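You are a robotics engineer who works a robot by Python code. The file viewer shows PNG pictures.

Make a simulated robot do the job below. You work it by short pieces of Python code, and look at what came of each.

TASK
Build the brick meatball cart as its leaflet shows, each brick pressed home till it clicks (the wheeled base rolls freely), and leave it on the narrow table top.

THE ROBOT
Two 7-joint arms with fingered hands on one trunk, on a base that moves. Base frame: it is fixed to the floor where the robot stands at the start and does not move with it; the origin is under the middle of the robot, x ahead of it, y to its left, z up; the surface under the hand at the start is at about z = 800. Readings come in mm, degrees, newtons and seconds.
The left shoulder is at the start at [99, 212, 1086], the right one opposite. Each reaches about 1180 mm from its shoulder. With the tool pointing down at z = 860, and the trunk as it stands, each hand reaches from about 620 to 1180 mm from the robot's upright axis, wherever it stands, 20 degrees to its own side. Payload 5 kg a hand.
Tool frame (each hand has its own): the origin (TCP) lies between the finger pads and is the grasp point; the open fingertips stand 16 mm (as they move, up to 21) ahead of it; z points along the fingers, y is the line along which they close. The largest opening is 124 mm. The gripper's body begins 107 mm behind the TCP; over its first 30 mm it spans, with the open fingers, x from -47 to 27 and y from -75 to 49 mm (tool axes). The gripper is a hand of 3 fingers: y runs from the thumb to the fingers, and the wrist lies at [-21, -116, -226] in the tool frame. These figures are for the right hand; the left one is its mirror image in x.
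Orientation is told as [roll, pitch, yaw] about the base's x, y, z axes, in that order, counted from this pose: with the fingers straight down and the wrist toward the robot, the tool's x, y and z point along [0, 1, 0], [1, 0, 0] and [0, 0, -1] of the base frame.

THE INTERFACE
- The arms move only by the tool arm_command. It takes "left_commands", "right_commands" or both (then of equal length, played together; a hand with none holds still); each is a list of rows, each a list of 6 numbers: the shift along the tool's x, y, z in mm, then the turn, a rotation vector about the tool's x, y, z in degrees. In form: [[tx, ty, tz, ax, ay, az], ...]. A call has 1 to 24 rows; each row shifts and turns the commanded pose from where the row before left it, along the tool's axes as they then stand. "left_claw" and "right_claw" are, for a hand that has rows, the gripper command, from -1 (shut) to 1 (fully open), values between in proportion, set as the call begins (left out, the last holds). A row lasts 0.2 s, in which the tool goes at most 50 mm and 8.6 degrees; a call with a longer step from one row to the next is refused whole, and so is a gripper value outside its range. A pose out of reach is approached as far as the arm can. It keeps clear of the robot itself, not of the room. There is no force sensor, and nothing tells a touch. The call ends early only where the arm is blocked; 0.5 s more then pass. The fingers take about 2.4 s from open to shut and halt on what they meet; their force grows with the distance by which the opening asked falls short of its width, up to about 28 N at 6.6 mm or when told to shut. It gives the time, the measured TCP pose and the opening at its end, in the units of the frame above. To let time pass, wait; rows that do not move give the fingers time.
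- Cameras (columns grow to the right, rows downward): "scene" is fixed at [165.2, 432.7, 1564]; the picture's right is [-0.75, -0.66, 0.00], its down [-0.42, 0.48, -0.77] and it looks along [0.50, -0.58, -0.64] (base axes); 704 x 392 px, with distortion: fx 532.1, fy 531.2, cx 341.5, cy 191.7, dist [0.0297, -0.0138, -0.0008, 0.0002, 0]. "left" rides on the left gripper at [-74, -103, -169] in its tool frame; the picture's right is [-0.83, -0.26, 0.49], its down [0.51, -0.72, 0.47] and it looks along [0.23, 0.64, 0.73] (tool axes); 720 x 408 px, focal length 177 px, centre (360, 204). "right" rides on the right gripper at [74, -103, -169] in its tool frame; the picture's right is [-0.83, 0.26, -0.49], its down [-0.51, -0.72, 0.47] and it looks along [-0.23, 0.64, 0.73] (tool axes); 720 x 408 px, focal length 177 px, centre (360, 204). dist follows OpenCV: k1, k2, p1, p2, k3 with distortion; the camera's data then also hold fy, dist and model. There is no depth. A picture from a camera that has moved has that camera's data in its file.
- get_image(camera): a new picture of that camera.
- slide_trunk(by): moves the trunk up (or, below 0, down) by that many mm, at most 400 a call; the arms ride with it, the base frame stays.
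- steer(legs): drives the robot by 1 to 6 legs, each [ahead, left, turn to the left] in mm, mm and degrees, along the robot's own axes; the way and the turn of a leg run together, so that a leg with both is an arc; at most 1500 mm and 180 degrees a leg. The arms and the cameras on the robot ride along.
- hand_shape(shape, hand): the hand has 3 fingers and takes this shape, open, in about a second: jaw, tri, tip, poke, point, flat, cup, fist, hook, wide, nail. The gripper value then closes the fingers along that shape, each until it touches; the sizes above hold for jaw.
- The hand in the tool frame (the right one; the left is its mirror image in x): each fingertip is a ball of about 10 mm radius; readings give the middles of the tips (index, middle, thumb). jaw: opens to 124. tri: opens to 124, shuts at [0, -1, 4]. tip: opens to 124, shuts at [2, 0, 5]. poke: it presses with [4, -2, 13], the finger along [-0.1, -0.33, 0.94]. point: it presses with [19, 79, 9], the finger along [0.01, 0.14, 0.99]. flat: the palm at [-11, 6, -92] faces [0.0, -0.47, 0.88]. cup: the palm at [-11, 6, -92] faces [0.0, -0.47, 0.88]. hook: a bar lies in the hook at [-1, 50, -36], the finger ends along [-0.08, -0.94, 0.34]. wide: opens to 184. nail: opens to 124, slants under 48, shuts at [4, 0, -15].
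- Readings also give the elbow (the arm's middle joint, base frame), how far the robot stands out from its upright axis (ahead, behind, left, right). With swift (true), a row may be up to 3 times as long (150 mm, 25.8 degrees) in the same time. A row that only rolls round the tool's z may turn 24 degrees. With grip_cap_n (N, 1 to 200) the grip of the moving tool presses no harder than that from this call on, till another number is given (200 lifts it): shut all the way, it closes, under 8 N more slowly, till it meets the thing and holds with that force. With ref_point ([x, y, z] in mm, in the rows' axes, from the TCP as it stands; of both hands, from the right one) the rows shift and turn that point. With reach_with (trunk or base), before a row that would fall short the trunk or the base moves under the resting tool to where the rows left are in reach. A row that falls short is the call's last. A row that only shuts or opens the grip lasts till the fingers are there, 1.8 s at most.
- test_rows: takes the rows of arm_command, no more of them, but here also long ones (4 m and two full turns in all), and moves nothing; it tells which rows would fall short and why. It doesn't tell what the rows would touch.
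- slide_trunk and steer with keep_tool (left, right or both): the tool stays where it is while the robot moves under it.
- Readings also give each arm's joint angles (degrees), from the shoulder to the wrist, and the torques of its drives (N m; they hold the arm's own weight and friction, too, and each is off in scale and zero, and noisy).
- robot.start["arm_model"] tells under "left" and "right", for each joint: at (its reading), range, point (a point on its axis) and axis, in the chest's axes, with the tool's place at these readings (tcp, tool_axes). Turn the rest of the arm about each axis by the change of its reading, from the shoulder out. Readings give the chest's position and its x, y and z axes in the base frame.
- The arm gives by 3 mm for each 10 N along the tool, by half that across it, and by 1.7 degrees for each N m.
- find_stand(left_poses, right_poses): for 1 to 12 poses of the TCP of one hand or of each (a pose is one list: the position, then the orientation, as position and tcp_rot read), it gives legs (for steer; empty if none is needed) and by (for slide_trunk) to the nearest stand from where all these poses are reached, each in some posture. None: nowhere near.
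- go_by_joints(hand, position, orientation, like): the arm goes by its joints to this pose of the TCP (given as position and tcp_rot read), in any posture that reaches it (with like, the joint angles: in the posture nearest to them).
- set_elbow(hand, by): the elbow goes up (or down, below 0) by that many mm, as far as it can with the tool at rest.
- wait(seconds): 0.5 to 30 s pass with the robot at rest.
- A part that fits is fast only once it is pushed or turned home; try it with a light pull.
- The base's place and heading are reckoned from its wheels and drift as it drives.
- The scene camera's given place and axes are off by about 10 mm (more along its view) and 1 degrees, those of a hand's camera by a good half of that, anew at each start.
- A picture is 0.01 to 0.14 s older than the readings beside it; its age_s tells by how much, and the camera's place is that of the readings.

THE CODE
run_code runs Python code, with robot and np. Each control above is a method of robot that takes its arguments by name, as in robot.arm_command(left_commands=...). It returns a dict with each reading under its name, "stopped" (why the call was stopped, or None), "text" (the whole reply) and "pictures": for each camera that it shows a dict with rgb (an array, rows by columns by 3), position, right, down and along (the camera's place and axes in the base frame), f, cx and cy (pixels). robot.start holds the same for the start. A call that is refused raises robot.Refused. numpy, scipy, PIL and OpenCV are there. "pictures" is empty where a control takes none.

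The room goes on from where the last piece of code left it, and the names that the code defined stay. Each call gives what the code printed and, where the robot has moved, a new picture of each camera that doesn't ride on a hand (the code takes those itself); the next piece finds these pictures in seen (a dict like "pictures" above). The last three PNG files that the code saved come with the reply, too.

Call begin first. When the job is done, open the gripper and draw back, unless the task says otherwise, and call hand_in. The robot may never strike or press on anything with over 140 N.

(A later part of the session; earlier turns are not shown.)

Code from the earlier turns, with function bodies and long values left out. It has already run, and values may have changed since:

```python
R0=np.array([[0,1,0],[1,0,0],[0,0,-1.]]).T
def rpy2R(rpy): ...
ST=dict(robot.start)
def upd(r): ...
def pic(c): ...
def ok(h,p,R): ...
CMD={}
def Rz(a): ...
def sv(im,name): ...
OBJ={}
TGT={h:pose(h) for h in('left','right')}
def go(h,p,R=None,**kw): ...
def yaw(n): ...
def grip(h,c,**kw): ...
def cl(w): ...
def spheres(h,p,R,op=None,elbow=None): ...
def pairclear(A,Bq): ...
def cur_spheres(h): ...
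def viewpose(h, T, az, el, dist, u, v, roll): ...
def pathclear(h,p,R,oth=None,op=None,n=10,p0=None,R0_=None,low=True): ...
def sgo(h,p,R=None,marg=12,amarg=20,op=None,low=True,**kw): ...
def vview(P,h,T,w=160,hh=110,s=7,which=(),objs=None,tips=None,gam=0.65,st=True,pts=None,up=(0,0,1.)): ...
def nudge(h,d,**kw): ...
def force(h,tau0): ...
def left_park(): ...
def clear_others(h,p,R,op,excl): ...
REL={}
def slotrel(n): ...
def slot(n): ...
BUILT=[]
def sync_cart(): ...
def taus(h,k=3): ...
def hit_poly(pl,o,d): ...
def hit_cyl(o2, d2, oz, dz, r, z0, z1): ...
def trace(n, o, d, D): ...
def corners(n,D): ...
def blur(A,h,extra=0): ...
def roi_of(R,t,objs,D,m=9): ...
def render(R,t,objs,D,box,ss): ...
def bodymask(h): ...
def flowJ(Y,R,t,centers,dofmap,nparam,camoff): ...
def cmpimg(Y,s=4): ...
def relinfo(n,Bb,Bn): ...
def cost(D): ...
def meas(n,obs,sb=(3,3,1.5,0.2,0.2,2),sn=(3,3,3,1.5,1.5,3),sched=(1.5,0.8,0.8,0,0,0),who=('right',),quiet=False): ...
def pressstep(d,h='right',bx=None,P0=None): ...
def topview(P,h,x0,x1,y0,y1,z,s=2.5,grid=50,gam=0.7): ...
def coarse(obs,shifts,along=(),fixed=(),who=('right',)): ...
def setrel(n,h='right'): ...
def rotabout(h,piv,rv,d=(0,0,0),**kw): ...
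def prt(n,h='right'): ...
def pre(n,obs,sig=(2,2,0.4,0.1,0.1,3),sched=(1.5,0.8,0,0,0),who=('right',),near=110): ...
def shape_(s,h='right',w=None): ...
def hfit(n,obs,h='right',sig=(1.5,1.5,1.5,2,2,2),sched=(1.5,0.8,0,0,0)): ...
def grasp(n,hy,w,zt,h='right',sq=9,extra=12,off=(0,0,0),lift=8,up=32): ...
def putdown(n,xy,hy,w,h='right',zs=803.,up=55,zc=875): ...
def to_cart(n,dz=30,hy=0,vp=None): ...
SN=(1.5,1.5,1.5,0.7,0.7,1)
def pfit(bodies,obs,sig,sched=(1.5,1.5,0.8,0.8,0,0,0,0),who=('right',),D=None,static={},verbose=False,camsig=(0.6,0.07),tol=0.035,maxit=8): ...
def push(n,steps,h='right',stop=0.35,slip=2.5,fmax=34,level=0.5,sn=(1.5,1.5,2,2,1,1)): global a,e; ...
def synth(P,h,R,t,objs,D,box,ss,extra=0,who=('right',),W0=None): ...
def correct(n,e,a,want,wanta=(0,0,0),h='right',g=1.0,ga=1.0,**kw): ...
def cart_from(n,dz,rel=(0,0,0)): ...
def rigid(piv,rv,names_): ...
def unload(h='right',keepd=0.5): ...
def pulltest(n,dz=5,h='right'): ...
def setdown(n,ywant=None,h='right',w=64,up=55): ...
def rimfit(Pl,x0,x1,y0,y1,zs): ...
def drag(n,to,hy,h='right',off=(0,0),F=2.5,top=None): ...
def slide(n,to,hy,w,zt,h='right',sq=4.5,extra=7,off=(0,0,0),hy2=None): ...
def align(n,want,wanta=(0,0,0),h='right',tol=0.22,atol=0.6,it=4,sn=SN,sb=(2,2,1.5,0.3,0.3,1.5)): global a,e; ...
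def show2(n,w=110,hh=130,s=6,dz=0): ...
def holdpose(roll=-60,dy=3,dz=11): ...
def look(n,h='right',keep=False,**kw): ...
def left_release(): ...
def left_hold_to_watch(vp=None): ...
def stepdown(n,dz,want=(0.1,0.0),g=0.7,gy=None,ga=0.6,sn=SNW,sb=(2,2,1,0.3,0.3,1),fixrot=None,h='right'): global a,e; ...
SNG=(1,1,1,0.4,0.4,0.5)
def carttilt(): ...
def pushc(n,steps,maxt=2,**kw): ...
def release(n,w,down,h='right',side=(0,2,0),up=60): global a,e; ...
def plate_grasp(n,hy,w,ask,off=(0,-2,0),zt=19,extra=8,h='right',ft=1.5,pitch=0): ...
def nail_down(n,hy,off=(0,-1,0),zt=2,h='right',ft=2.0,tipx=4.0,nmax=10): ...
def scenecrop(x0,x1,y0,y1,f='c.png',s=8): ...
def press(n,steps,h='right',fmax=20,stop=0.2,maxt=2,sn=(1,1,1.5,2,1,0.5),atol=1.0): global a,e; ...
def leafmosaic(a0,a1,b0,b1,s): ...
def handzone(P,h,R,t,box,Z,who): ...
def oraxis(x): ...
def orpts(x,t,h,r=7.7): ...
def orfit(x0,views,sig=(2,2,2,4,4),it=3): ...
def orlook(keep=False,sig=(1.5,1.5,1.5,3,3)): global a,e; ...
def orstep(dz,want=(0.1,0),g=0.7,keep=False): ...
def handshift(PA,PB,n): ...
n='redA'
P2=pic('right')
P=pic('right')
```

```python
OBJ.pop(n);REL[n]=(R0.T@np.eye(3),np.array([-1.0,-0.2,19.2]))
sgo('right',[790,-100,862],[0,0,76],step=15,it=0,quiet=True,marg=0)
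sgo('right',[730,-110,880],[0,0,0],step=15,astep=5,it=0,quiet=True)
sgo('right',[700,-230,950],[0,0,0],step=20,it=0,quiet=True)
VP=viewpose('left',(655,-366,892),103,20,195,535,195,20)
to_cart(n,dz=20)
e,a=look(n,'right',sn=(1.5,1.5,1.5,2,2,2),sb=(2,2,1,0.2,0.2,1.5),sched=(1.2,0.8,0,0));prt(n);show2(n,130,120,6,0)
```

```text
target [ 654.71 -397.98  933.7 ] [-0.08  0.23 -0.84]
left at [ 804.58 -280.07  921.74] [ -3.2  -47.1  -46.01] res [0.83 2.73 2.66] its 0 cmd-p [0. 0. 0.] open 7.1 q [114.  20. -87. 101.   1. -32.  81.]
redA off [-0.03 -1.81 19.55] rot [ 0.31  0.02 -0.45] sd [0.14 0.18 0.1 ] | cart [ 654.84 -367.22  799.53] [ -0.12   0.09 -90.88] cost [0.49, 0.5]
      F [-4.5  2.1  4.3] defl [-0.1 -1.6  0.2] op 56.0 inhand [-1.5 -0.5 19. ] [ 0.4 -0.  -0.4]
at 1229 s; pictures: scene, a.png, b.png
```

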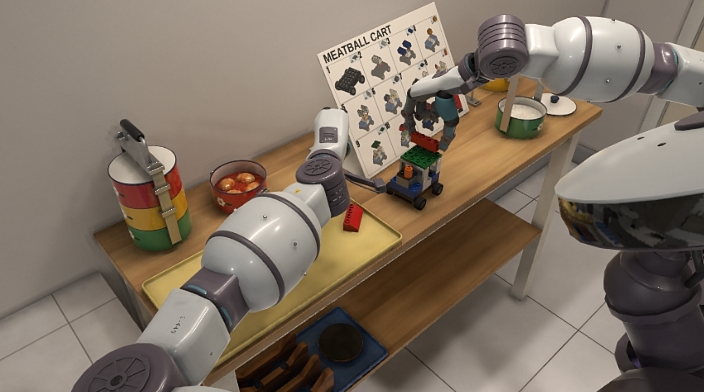

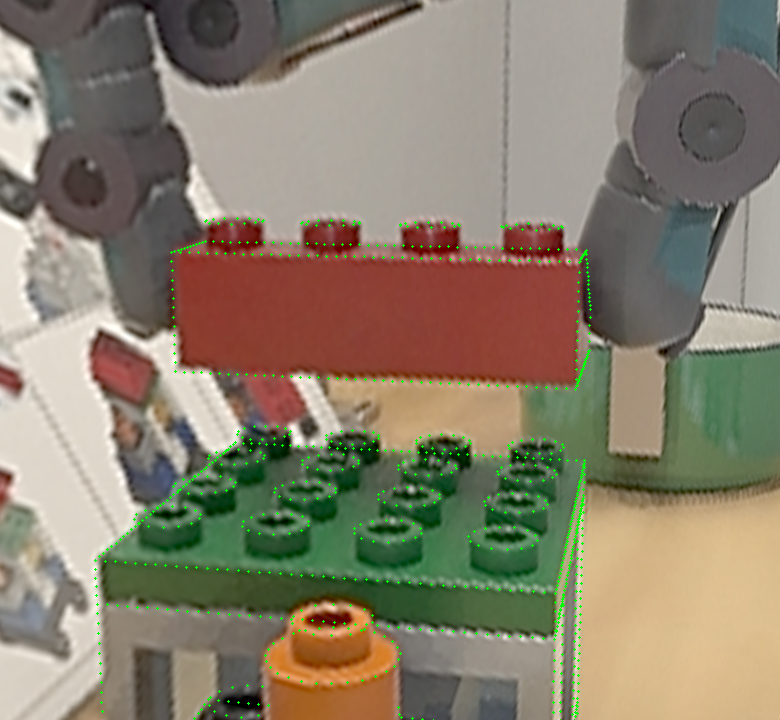

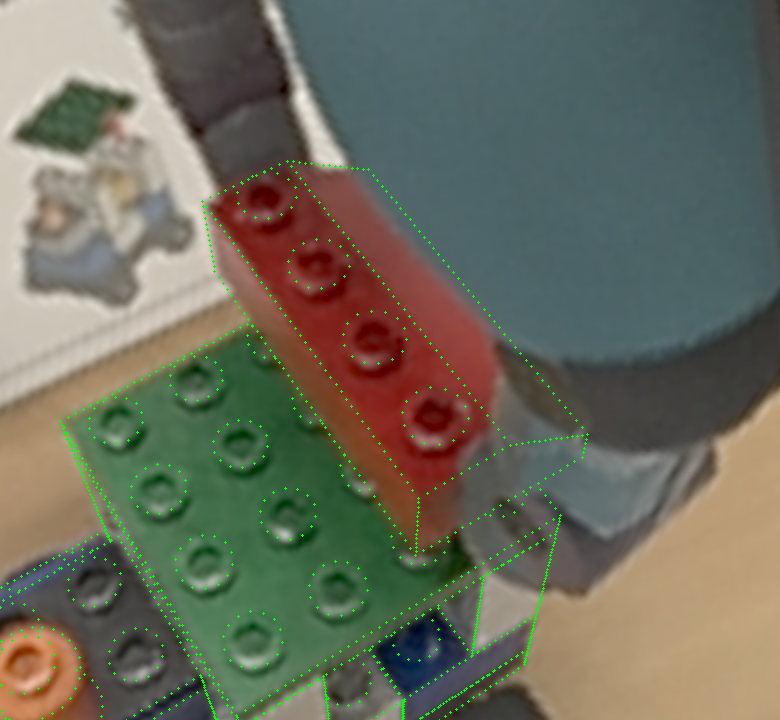

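```python
correct(n,e,a,(0.1,0,9),step=4)
e,a=look(n,'right',sn=SN,sb=(2,2,1,0.3,0.3,1),sched=(0.8,0));tau0=taus('right');prt(n)
stepdown(n,e[2]-6.2,sn=SNG)
for i in range(6):
    stepdown(n,0.9,sn=SNG,g=0.6,sb=(2,2,1,1,0.3,1))
    if e[2]<3.6 or force('right',tau0)[2]>3.5 or carttilt()>1: break
show2(n,110,100,7,0)
```

```text
redA off [ 0.07 -0.44  8.63] rot [-0.14 -0.18  0.49] sd [0.14 0.17 0.12] | cart [ 655.22 -367.04  799.8 ] [ -0.05   0.05 -90.84] cost [0.46, 0.49]
      F [-0. -0. -0.] defl [ 0.3 -1.3 -0.1] op 56.0 inhand [-1.9 -0.7 18.8] [0.3 0.1 0. ]
redA off [-0.12 -0.06  6.44] rot [-0.01 -0.2  -0.11] sd [0.13 0.16 0.09] | cart [ 655.21 -367.22  799.83] [ -0.07   0.11 -90.84] cost [0.48, 0.48]
      F [-1.4 -0.6  2.7] defl [ 0.2 -1.9  0.2] op 56.0 inhand [-1.8 -0.6 18.9] [ 0.4  0.1 -0.1]
redA off [-0.12  0.08  5.46] rot [-0.04 -0.26 -0.05] sd [0.13 0.16 0.09] | cart [ 655.18 -367.21  799.83] [ -0.13   0.11 -90.87] cost [0.48, 0.48]
      F [-0.9 -0.   1. ] defl [ 0.1 -1.7  0.1] op 56.0 inhand [-1.7 -0.7 18.9] [ 0.5  0.  -0. ]
redA off [0.51 0.77 4.27] rot [-0.04 -0.18 -0.06] sd [0.13 0.16 0.1 ] | cart [ 655.29 -367.19  799.95] [ -0.12   0.11 -90.82] cost [0.49, 0.44]
      F [-0.2  0.5  1.1] defl [ 0.9 -1.   0. ] op 56.0 inhand [-1.7 -0.8 18.8] [ 0.5  0.1 -0. ]
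redA off [ 0.19 -0.05  3.66] rot [ 0.09 -0.02 -0.16] sd [0.13 0.17 0.1 ] | cart [ 655.2  -367.82  800.03] [ -0.11   0.06 -90.84] cost [0.46, 0.44]
      F [0.2 0.5 1. ] defl [ 0.8 -2.   0.2] op 56.1 inhand [-1.7 -0.9 18.7] [ 0.6  0.3 -0.1]
redA off [-0.27  0.14  3.19] rot [ 0.28 -0.06 -0.53] sd [0.13 0.16 0.09] | cart [ 655.   -367.5   799.94] [ -0.12   0.07 -90.33] cost [0.51, 0.44]
      F [-1.5 -0.2  4.4] defl [ 0.2 -1.5  0.3] op 56.1 inhand [-1.4 -0.9 18.6] [ 0.8  0.2 -0.5]
at 1233 s; pictures: scene, a.png, b.png
```

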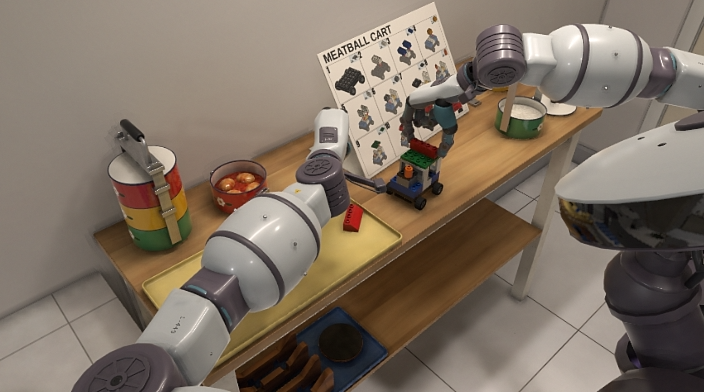

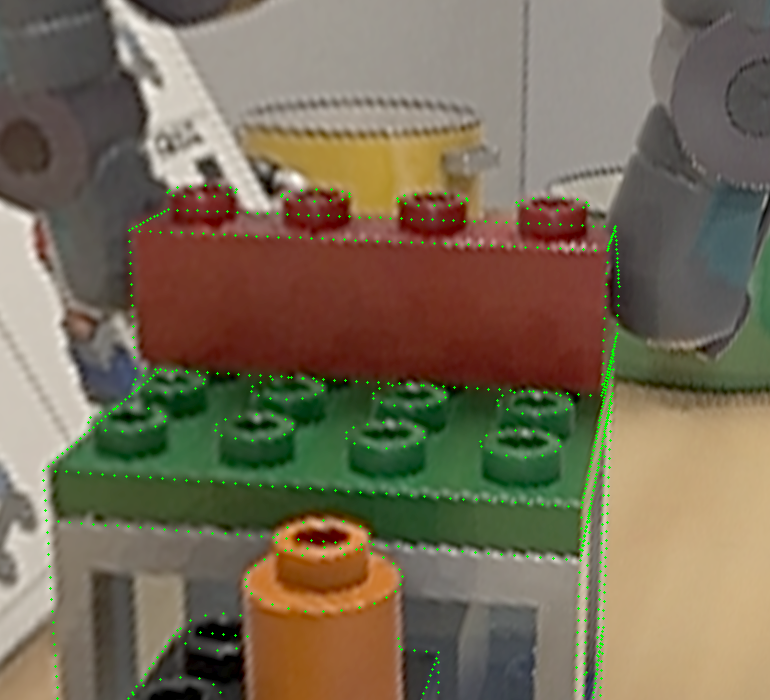

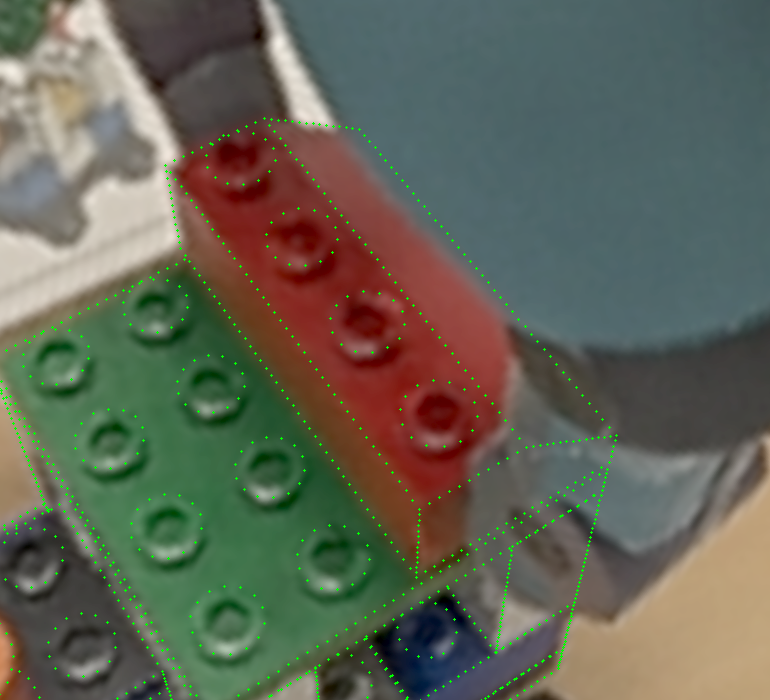

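```python
print(press(n,[1.5],fmax=10,sn=SNG))
HP=holdpose();pre_p=HP[0]+[0,55,45]
print(clear_others('left',HP[0],HP[1],80,['base','blueB','white']),pairclear(spheres('left',HP[0],HP[1],80),cur_spheres('right')))
sgo('left',TGT['left'][0]+[-50,45,0],it=0,quiet=True)
sgo('left',pre_p+[0,20,5],HP[1],op=80,it=0,claw=cl(80));print(ST['left_elbow'])
go('left',HP[0]+[0,28,16],HP[1],it=2,step=12)
WHO=('right','left')
e,a=look(n,'right',keep=True,sn=(1,1,1,1,1,1),sb=(2,2,1,0.5,0.2,1),sched=(0.8,0,0));prt(n)
show2(n,170,170,4,-40)
```

```text
redA off [-0.34  0.13  3.11] rot [ 0.43 -0.11 -0.57] sd [0.13 0.16 0.09] | cart [ 655.09 -367.35  799.97] [ -0.12   0.11 -90.32] cost [0.52, 0.45]
      F [-0.5 -0.   6.3] defl [ 0.1 -1.6  1.4] op 56.4 inhand [-1.4 -0.9 18.4] [ 0.9  0.2 -0.5]
more
{'table': 16.9, 'tiffin': 315.1, 'pot': 177.0, 'gpot': 338.8, 'leaf': 41.4, 'wall': 255.6, 'bricks': 12.3} 55.11557308991331
left at [ 657.41 -254.81  895.23] [-60.24   0.12  -0.08] res [ 1.01 -1.41  0.21] its 0 cmd-p [0. 0. 0.] open 78.8 q [ 96.  24. -71. 120.  24. -56. 117.]
[491.3, 378.3, 868.9]
left at [ 657.02 -301.02  861.91] [-60.2    0.03  -0.58] res [ 0.62 -0.63  0.89] its 2 cmd-p [-0.22  1.89 -0.42] open 78.8 q [ 94.  19. -73. 115.  19. -55. 118.]
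redA off [-0.47  0.38  3.06] rot [ 0.8 -0.2 -0.6] sd [0.21 0.2  0.2 ] | cart [ 655.33 -367.83  799.62] [ -0.16   0.13 -90.47] cost [0.45, 0.51]
      F [1.5 0.5 3.9] defl [ 0.5 -2.   0.6] op 56.6 inhand [-1.1 -0.8 17.9] [ 1.3  0.1 -0.6]
at 1239 s; pictures: scene, a.png, b.png
```

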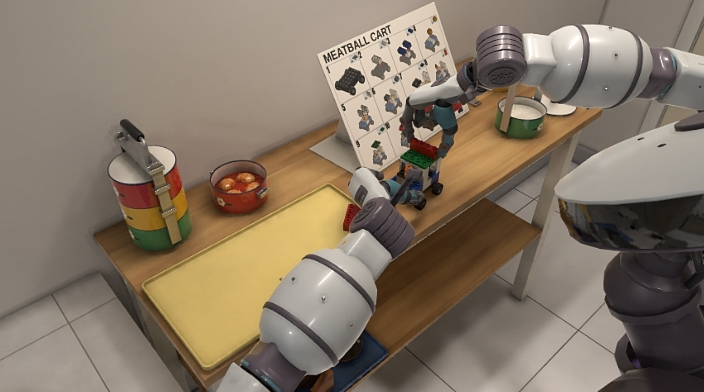

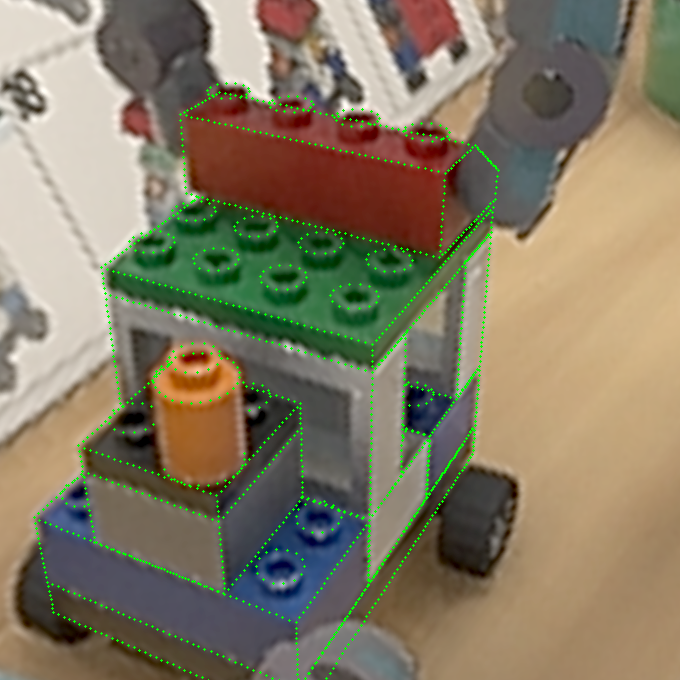

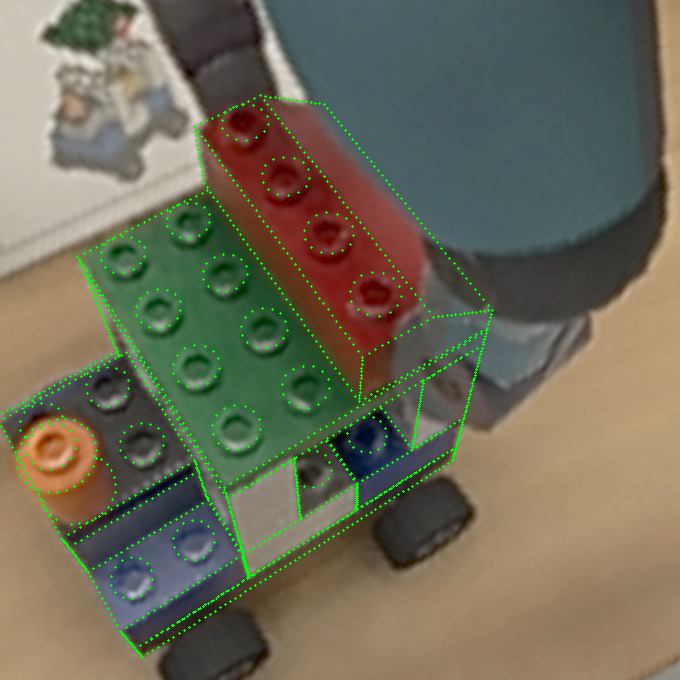

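```python
upd(robot.set_elbow(hand='left',by=70));print(ST['left_elbow'],ST['left_position'],CMD['left'][0])
HP=holdpose();HP=(HP[0]-[0,0,0.7],HP[1])
go('left',HP[0]+[0,20,11],HP[1],it=1,step=8,quiet=True)
go('left',*HP,it=3,step=6)
grip('left',cl(66));grip('left',cl(56))
e,a=look(n,'right',keep=True,sn=(1,1,1,1,1,1),sb=(2,2,1,1,0.5,2),sched=(0.8,0,0));prt(n)
show2(n,170,170,4,-40)
```

```text
[525.8, 347.8, 917.5] [655.8, -301.8, 862.0] [ 656.18 -298.5   859.6 ]
left at [ 657.12 -328.58  844.46] [-59.83   0.28  -0.12] res [0.36 0.31 0.47] its 3 cmd-p [-0.88  2.52  0.03] open 78.8 q [103.  17. -85. 112.  16. -52. 131.]
left open 65.7 [[-0.3, 42.0, 5.4], [13.4, -4.5, -56.9], [-0.5, -43.3, 4.2]]
left open 58.1 [[0.3, 38.4, 5.5], [13.4, -2.5, -69.7], [-0.2, -41.2, 3.8]]
redA off [-0.22  0.44  3.  ] rot [ 0.79 -0.26 -0.25] sd [0.18 0.19 0.17] | cart [ 655.13 -367.56  799.53] [ -0.14   0.23 -90.74] cost [0.46, 0.49]
      F [1.4 0.3 4.7] defl [ 0.2 -1.7  0.8] op 56.6 inhand [-1.  -0.5 18. ] [ 1.4  0.1 -0.5]
at 1250 s; pictures: scene, a.png, b.png
```

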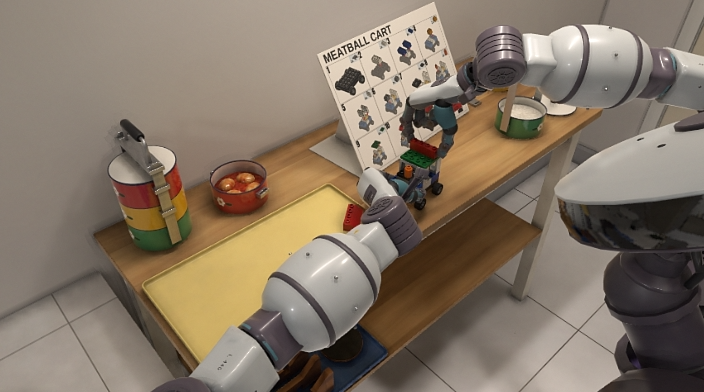

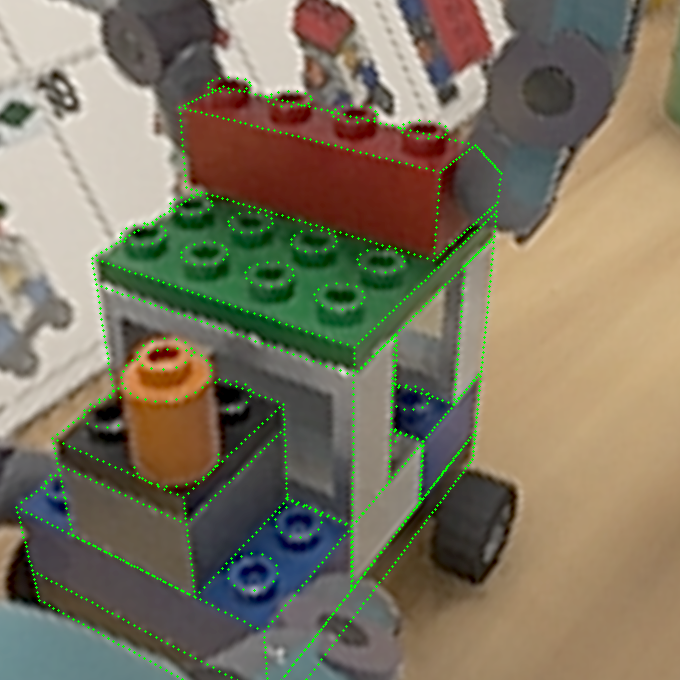

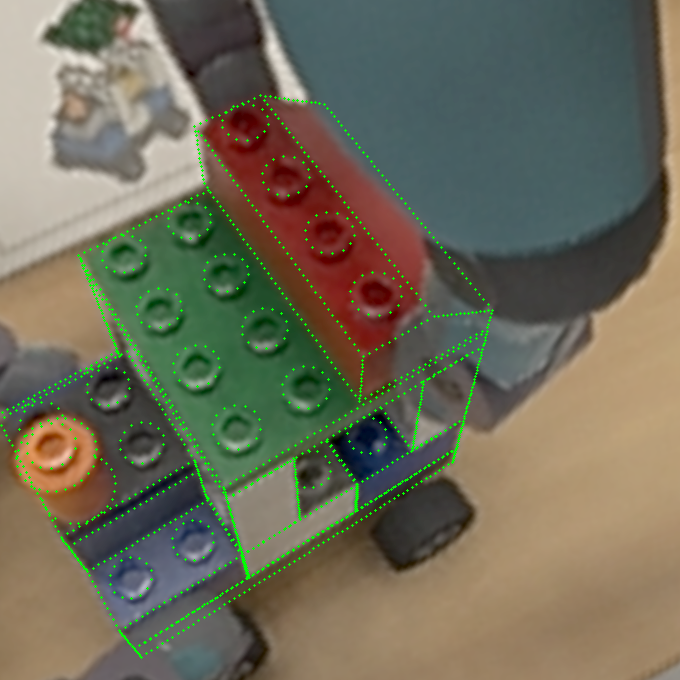

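```python
grip('right',cl(49.6))
def press2(n,steps,**kw):
    z0=REL[n][1][2]
    for d in steps:
        r=press(n,[d],**kw)
        if r!='more': return r
        if REL[n][1][2]<z0-3.5: return 'slip'
        if np.abs(a[:2]).max()>9: return 'askew'
    return 'more'
print(press2(n,[2.5,2.5,2.5,2,2,2,1.5],fmax=29,stop=0.3,sn=(1,1,1.5,2,1.5,0.5)));show2(n,110,100,7,0)
```

```text
right open 54.6 [[-0.5, 37.8, 5.4], [-13.3, -3.2, -71.3], [-0.5, -38.8, 2.9]]
redA off [-0.23  0.44  2.83] rot [ 1.19 -0.2  -0.25] sd [0.18 0.2  0.17] | cart [ 655.08 -367.01  799.71] [ -0.08   0.36 -90.6 ] cost [0.44, 0.49]
      F [2.4 0.6 9.3] defl [-0.4 -1.5  2.9] op 55.2 inhand [-0.9 -0.1 17.9] [ 1.9  0.2 -0.3]
redA off [-0.2   0.39  2.59] rot [ 0.99 -0.19 -0.13] sd [0.18 0.2  0.17] | cart [ 654.9  -366.91  799.9 ] [ -0.13   0.16 -90.5 ] cost [0.47, 0.5]
      F [ 1.3  0.3 12.8] defl [-0.3 -1.2  5.4] op 55.7 inhand [-1.1 -0.  17.7] [ 1.5  0.3 -0.1]
redA off [-0.31  0.42  2.4 ] rot [ 0.38 -0.08 -0.19] sd [0.18 0.2  0.18] | cart [ 655.04 -366.57  799.89] [ -0.12   0.28 -90.37] cost [0.45, 0.47]
      F [ 1.4 -0.1 18.3] defl [ 0.1 -0.7  7. ] op 55.7 inhand [-1.2 -0.1 17.1] [1.1 0.5 0. ]
redA off [-0.15  0.44  2.24] rot [ 0.33 -0.22 -0.26] sd [0.18 0.2  0.18] | cart [ 654.99 -366.37  799.93] [ -0.11   0.48 -90.35] cost [0.48, 0.49]
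      F [-1.  -0.2 19.6] defl [ 0.2 -0.7  8.5] op 55.1 inhand [-1.3 -0.3 16.9] [ 1.2  0.4 -0.1]
redA off [-0.12  0.51  1.17] rot [-2.65 -0.39 -0.12] sd [0.18 0.21 0.18] | cart [ 655.08 -366.37  800.35] [ -0.08   1.29 -90.37] cost [0.48, 0.54]
      F [ 0.6  1.3 22.7] defl [ 0.1 -2.1  9.7] op 55.4 inhand [-1.7 -0.2 17. ] [-0.9  0.3 -0. ]
redA off [-0.22  0.29 -0.24] rot [ 0.75 -0.25 -0.17] sd [0.18 0.2  0.18] | cart [ 655.21 -366.73  800.01] [ -0.07   0.67 -90.31] cost [0.52, 0.5]
      F [ 0.3  0.8 22.4] defl [ 0.2 -1.9 10.1] op 56.2 inhand [-1.1 -0.2 16.7] [ 1.7  0.4 -0. ]
down
at 1255 s; pictures: scene, a.png, b.png
```

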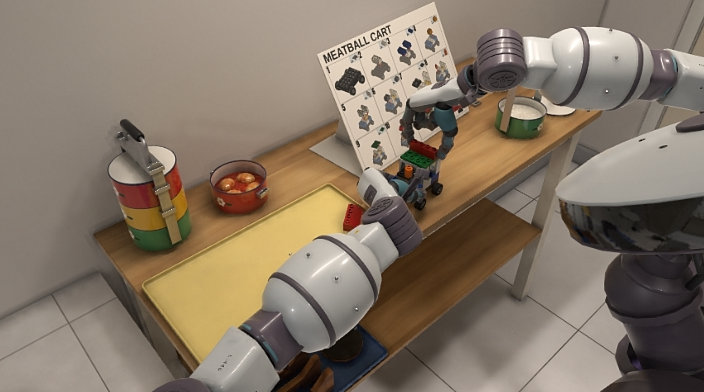

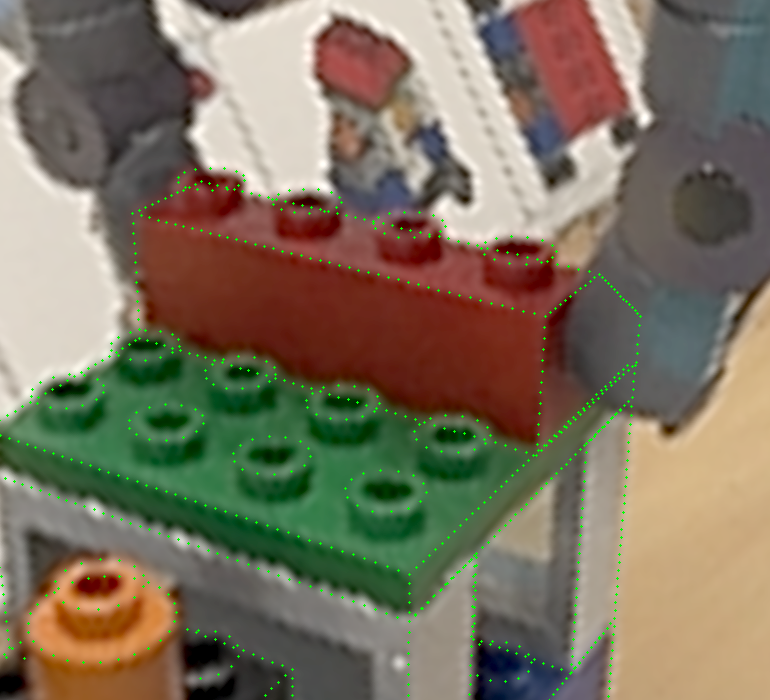

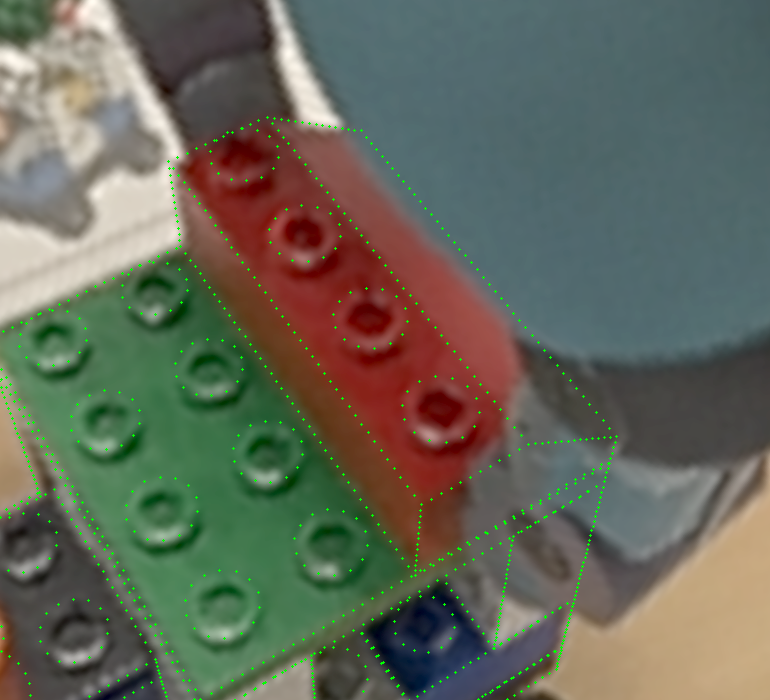

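```python
print(press(n,[2],fmax=29,stop=-3,sn=(1,1,1.5,2,1.5,0.5)));unload()
nudge('right',[0,0,4],step=3)
e,a=look(n,'right',keep=False,sn=(1,1,2,2,0.5,0.5),sb=(2,2,2,3,0.5,1.5),sched=(1.2,0.8,0,0));prt(n)
nudge('right',[0,0,-4],step=3)
grip('right',cl(66));grip('right',cl(80));nudge('right',[0,0,50],step=10)
left_release();left_hold_to_watch();WHO=('right',)
OBJ['base']=(Rz(yaw('base')),np.r_[OBJ['base'][1][:2],799.]);sync_cart();OBJ[n]=slot(n)
obs=[(pic('right'),'right'),(pic('left'),'left')];e,a=meas(n,obs,sn=(1.5,1.5,1.5,1,1,1),sb=(2,2,1,0.2,0.2,1.5),sched=(1.5,0.8,0,0));show2(n,110,110,7,-5)
```

```text
redA off [-0.32  0.39 -0.39] rot [ 1.25 -0.11 -0.34] sd [0.18 0.21 0.18] | cart [ 654.92 -366.31  799.84] [ -0.07   0.75 -90.33] cost [0.47, 0.49]
      F [ 0.2  0.2 24.8] defl [-0.  -1.5 11.4] op 56.2 inhand [-1.  -0.6 16.5] [ 2.3  0.5 -0.3]
more
redA off [-0.22  0.54 -0.39] rot [ 1.45 -0.04 -0.22] sd [0.19 0.22 0.19] | cart [ 655.51 -367.8   799.6 ] [ -0.11   0.18 -90.84] cost [0.44, 0.44]
      F [ 2.4  0.7 -0.2] defl [ 0.4 -2.4 -1.9] op 55.0 inhand [-0.8 -0.4 17.8] [ 2.   0.2 -0.6]
right open 66.5 [[0.0, 42.9, 4.4], [-13.3, -3.4, -57.4], [0.3, -44.3, 3.3]]
right open 79.3 [[0.2, 48.9, 5.6], [-13.3, -3.4, -57.4], [-0.1, -51.4, 3.4]]
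left open 65.7 [[-0.6, 41.8, 5.1], [12.9, -3.9, -57.2], [-0.4, -44.5, 3.8]]
left open 78.5 [[-0.3, 49.1, 4.6], [12.9, -3.9, -57.2], [-0.3, -51.2, 3.4]]
left open 9.1 [[-2.9, 15.1, 4.0], [13.3, -3.2, -55.8], [-0.3, -16.0, 4.5]]
left at [ 804.1  -281.7   920.89] [ -3.37 -46.96 -45.65] res [0.35 1.11 1.81] its 0 cmd-p [0. 0. 0.] open 9.1 q [122.  20. -97. 101.  -6. -33.  96.]
redA off [-0.06 -0.05 -0.34] rot [ 0.41 -0.14  0.01] sd [0.11 0.18 0.11] | cart [ 655.55 -367.18  798.91] [ -0.14   0.01 -90.76] cost [0.47, 0.49]
at 1273 s; pictures: scene, a.png, b.png
```

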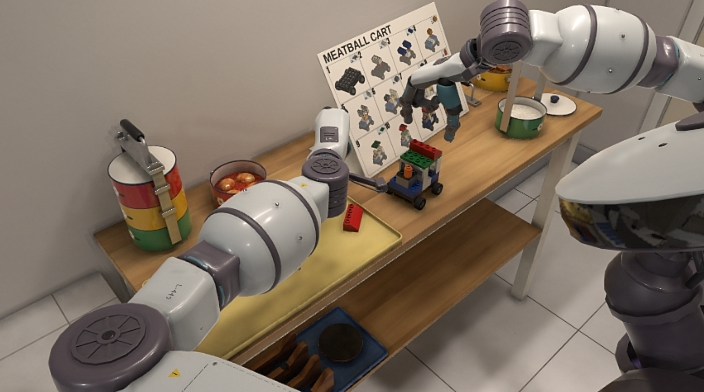

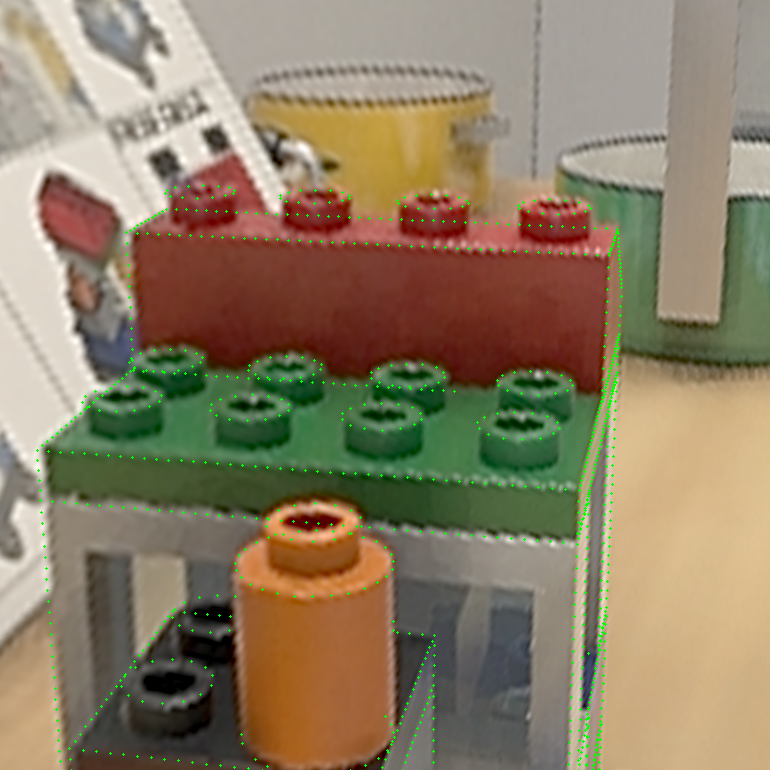

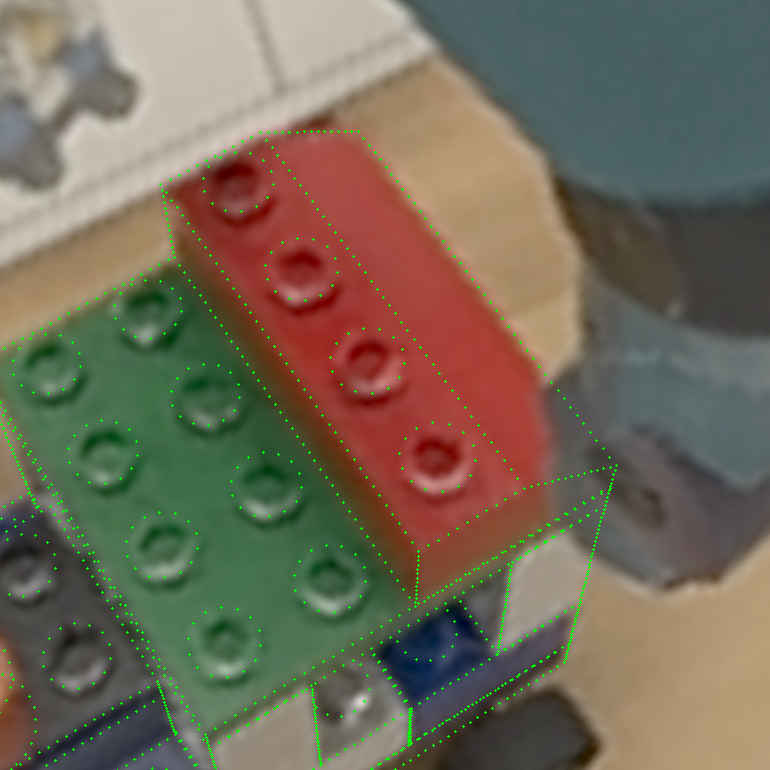

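```python
BUILT.append(n)
left_park();n='redB'
sgo('right',[690,-250,975],[0,0,30],it=0,quiet=True)
sgo('right',[700,-200,930],[0,0,75],it=0,quiet=True);upd(robot.wait(seconds=0.5));P1=pic('right')
pre(n,[(P1,'right')],sig=(1,1,0.2,0.1,0.1,1),sched=(0,0))
print(ok('right',[695,-206,829],rpy2R([0,0,120])),pathclear('right',[695,-206,875],[0,0,120]))
sv(topview(P1,'right',630,790,-280,-140,812,s=5,grid=20),'a.png');sv(vview(P1,'right',OBJ[n][1]+[0,0,10],120,120,7,[n]),'b.png')
```

```text
left at [ 698.74  429.42 1007.93] [ -0.38 -14.97 -19.49] res [-1.26 -0.58 -2.07] its 0 cmd-p [0. 0. 0.] open 9.1 q [148.  88. -98. 116.  87. -51.  12.]
redB [ 694.81 -206.86  802.61] [  0.02   0.01 -60.23] [0.26]
True {'table': 57, 'tiffin': 238, 'pot': 143, 'gpot': 100, 'leaf': 76, 'wall': 160, 'bricks': 38, 'arm': 523}
at 1284 s; pictures: scene, a.png, b.png
```

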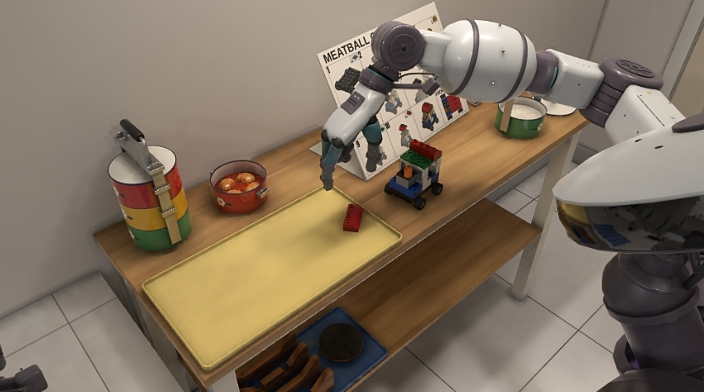

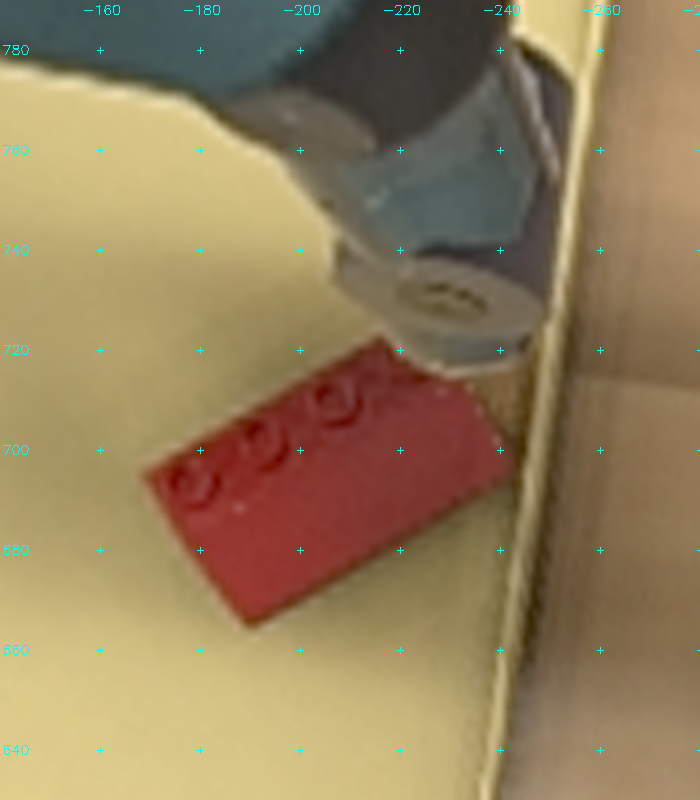

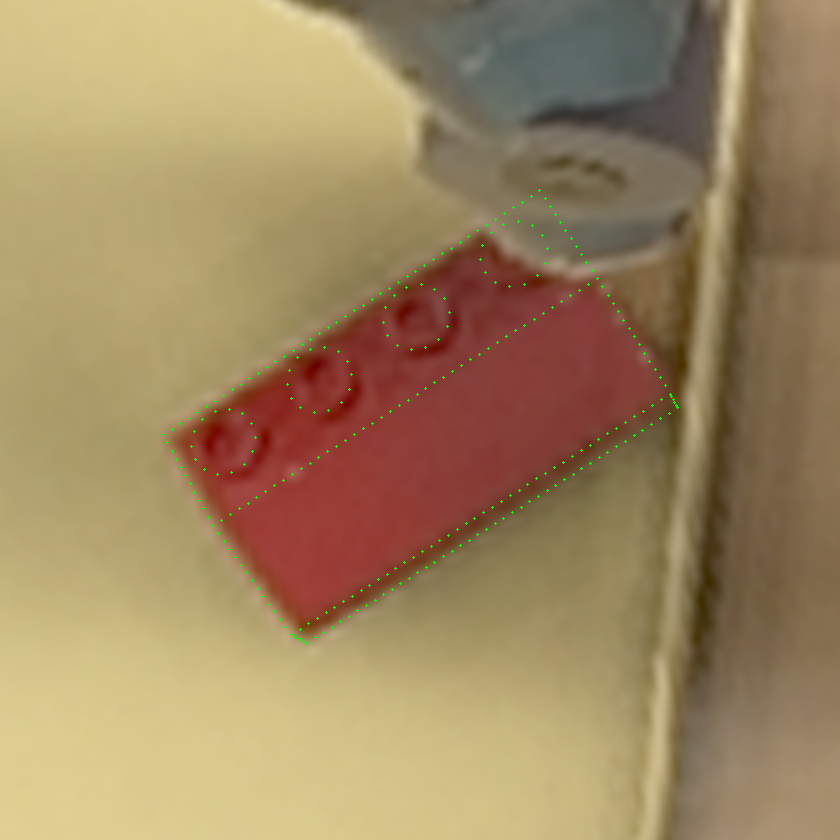

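```python
sgo('right',[700,-203,880],[0,0,119.8],it=0,quiet=True)
slide(n,(712,-140),119.8,64,26.5,sq=6,extra=7,off=(0,-6,0))
upd(robot.wait(seconds=0.5));P1=pic('right');pre(n,[(P1,'right')],sig=(2,2,0.2,0.1,0.1,3),sched=(0.8,0,0))
sv(vview(P1,'right',OBJ[n][1]+[0,0,10],120,120,7,[n]),'b.png')
```

```text
right open 70.4 [[0.0, 45.7, 4.3], [-13.3, -3.4, -57.4], [0.5, -45.7, 3.4]]
right at [ 700.45 -203.35  829.23] [ -0.04   0.19 119.75] res [0.44 0.53 0.12] its 3 cmd-p [ 1.44  0.12 -0.82] open 70.6 q [108.  49. -68.  93. 115. -90. -76.]
right open 58.0 [[-0.1, 37.6, 6.1], [-12.3, -4.4, -59.3], [-0.4, -41.5, 2.7]]
58.3
right open 77.3 [[0.0, 46.6, 5.5], [-12.5, -3.7, -57.1], [0.2, -48.5, 3.6]]
redB [ 712.76 -141.82  802.6 ] [  0.01   0.01 -60.84] [0.36]
at 1301 s; pictures: scene, b.png
```

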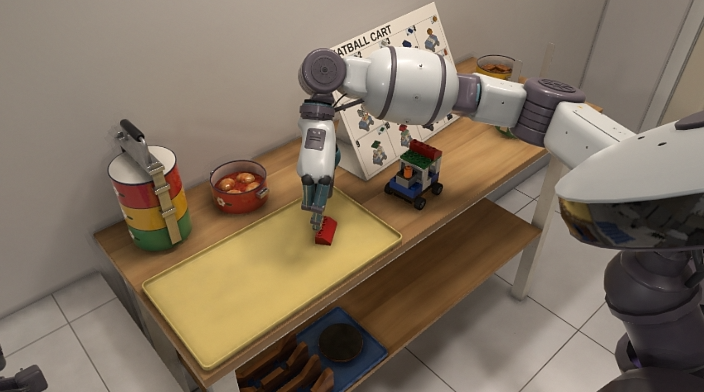

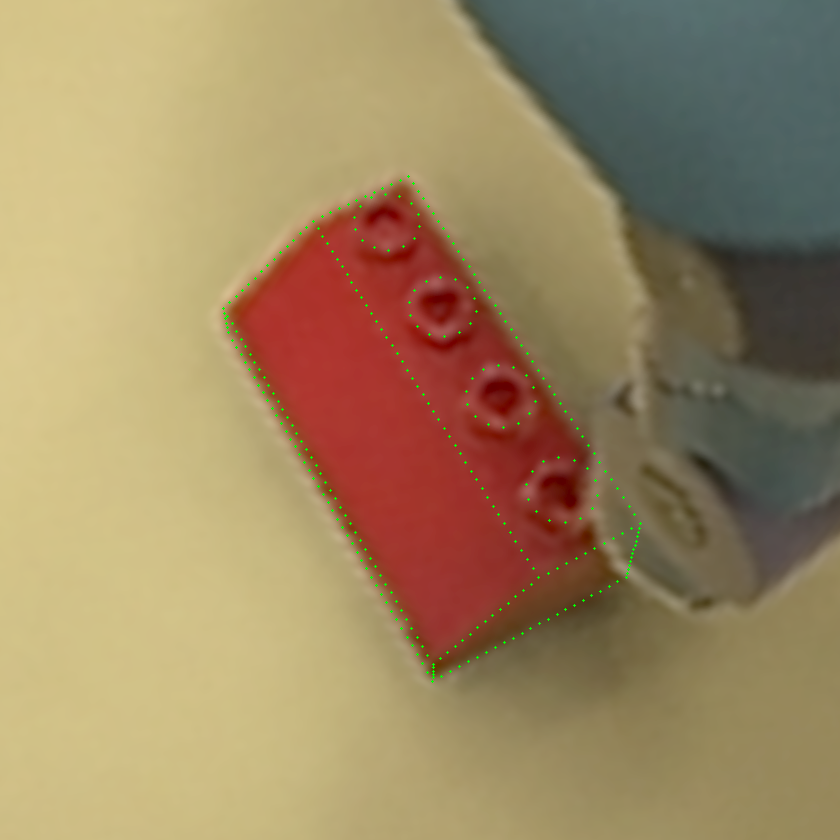

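```python
P=grasp(n,yaw(n)+180,64,19.0,sq=11,extra=11,lift=0,off=(0,-0.3,0))
nudge('right',[0,0,8]);upd(robot.wait(seconds=0.5));P=pic('right');hfit(n,[(P,'right')],sig=(1,1,1,2,2,1),sched=(0,0));print(ST['right_opening'],ST['right_fingertips'])
sv(vview(P,'right',OBJ[n][1]+[0,0,10],120,120,7,[n]),'c.png')
OBJ.pop(n);REL[n]=(R0.T@Rz(180),REL[n][1])
sgo('right',[715,-135,865],TGT['right'][1],step=15,it=0,quiet=True,marg=0)
sgo('right',[725,-110,880],[0,0,0],step=15,astep=5,it=0,quiet=True)
sgo('right',[700,-230,960],[0,0,0],step=20,it=0,quiet=True)
to_cart(n,dz=30)
e,a=look(n,'right',sn=(1.5,1.5,1.5,2,2,2),sb=(2,2,1,0.2,0.2,1.5),sched=(1.2,0.8,0,0));prt(n);show2(n,130,120,6,-5)
```

```text
right at [ 713.73 -141.66  821.76] [  0.39   0.11 118.83] res [0.71 0.01 0.17] its 3 cmd-p [0.63 0.75 1.84] open 73.9 q [109.  44. -70.  92. 113. -87. -72.]
right open 66.0 [[0.3, 41.8, 5.1], [-13.3, -4.4, -55.6], [-0.2, -43.2, 3.6]]
right open 57.0 [[1.2, 37.8, 4.5], [-12.8, -3.3, -71.2], [-0.8, -40.2, 3.3]]
   in hand: t [ 0.7   0.39 19.04] rot [   0.43    0.12 -179.71]
redB [ 712.87 -142.88  810.  ] [ -2.48  -0.29 -61.08] [0.3]
   in hand: t [ 0.18  0.33 19.04] rot [  -2.05   -0.2  -179.94]
56.5 [[0.7, 38.3, 4.2], [-12.8, -3.3, -71.2], [-0.8, -40.2, 3.3]]
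target [ 655.49 -367.36  943.95] [ 0.01  0.14 -0.76]
left at [ 803.33 -279.69  916.53] [ -3.27 -47.1  -45.61] res [-0.42  3.12 -2.55] its 0 cmd-p [0. 0. 0.] open 9.1 q [112.  20. -86. 101.   1. -32.  79.]
redB off [-0.78 -0.27 30.76] rot [-0.73 -0.2   0.79] sd [0.13 0.15 0.04] | cart [ 656.42 -367.67  798.49] [ -0.15   0.08 -90.66] cost [0.43, 0.49]
      F [ 0.3 -0.1 -0.3] defl [-0.5 -0.5 -0.3] op 56.9 inhand [ 0.3  0.  18.4] [   0.5   -0.  -179.1]
at 1330 s; pictures: scene, c.png, a.png, b.png
```

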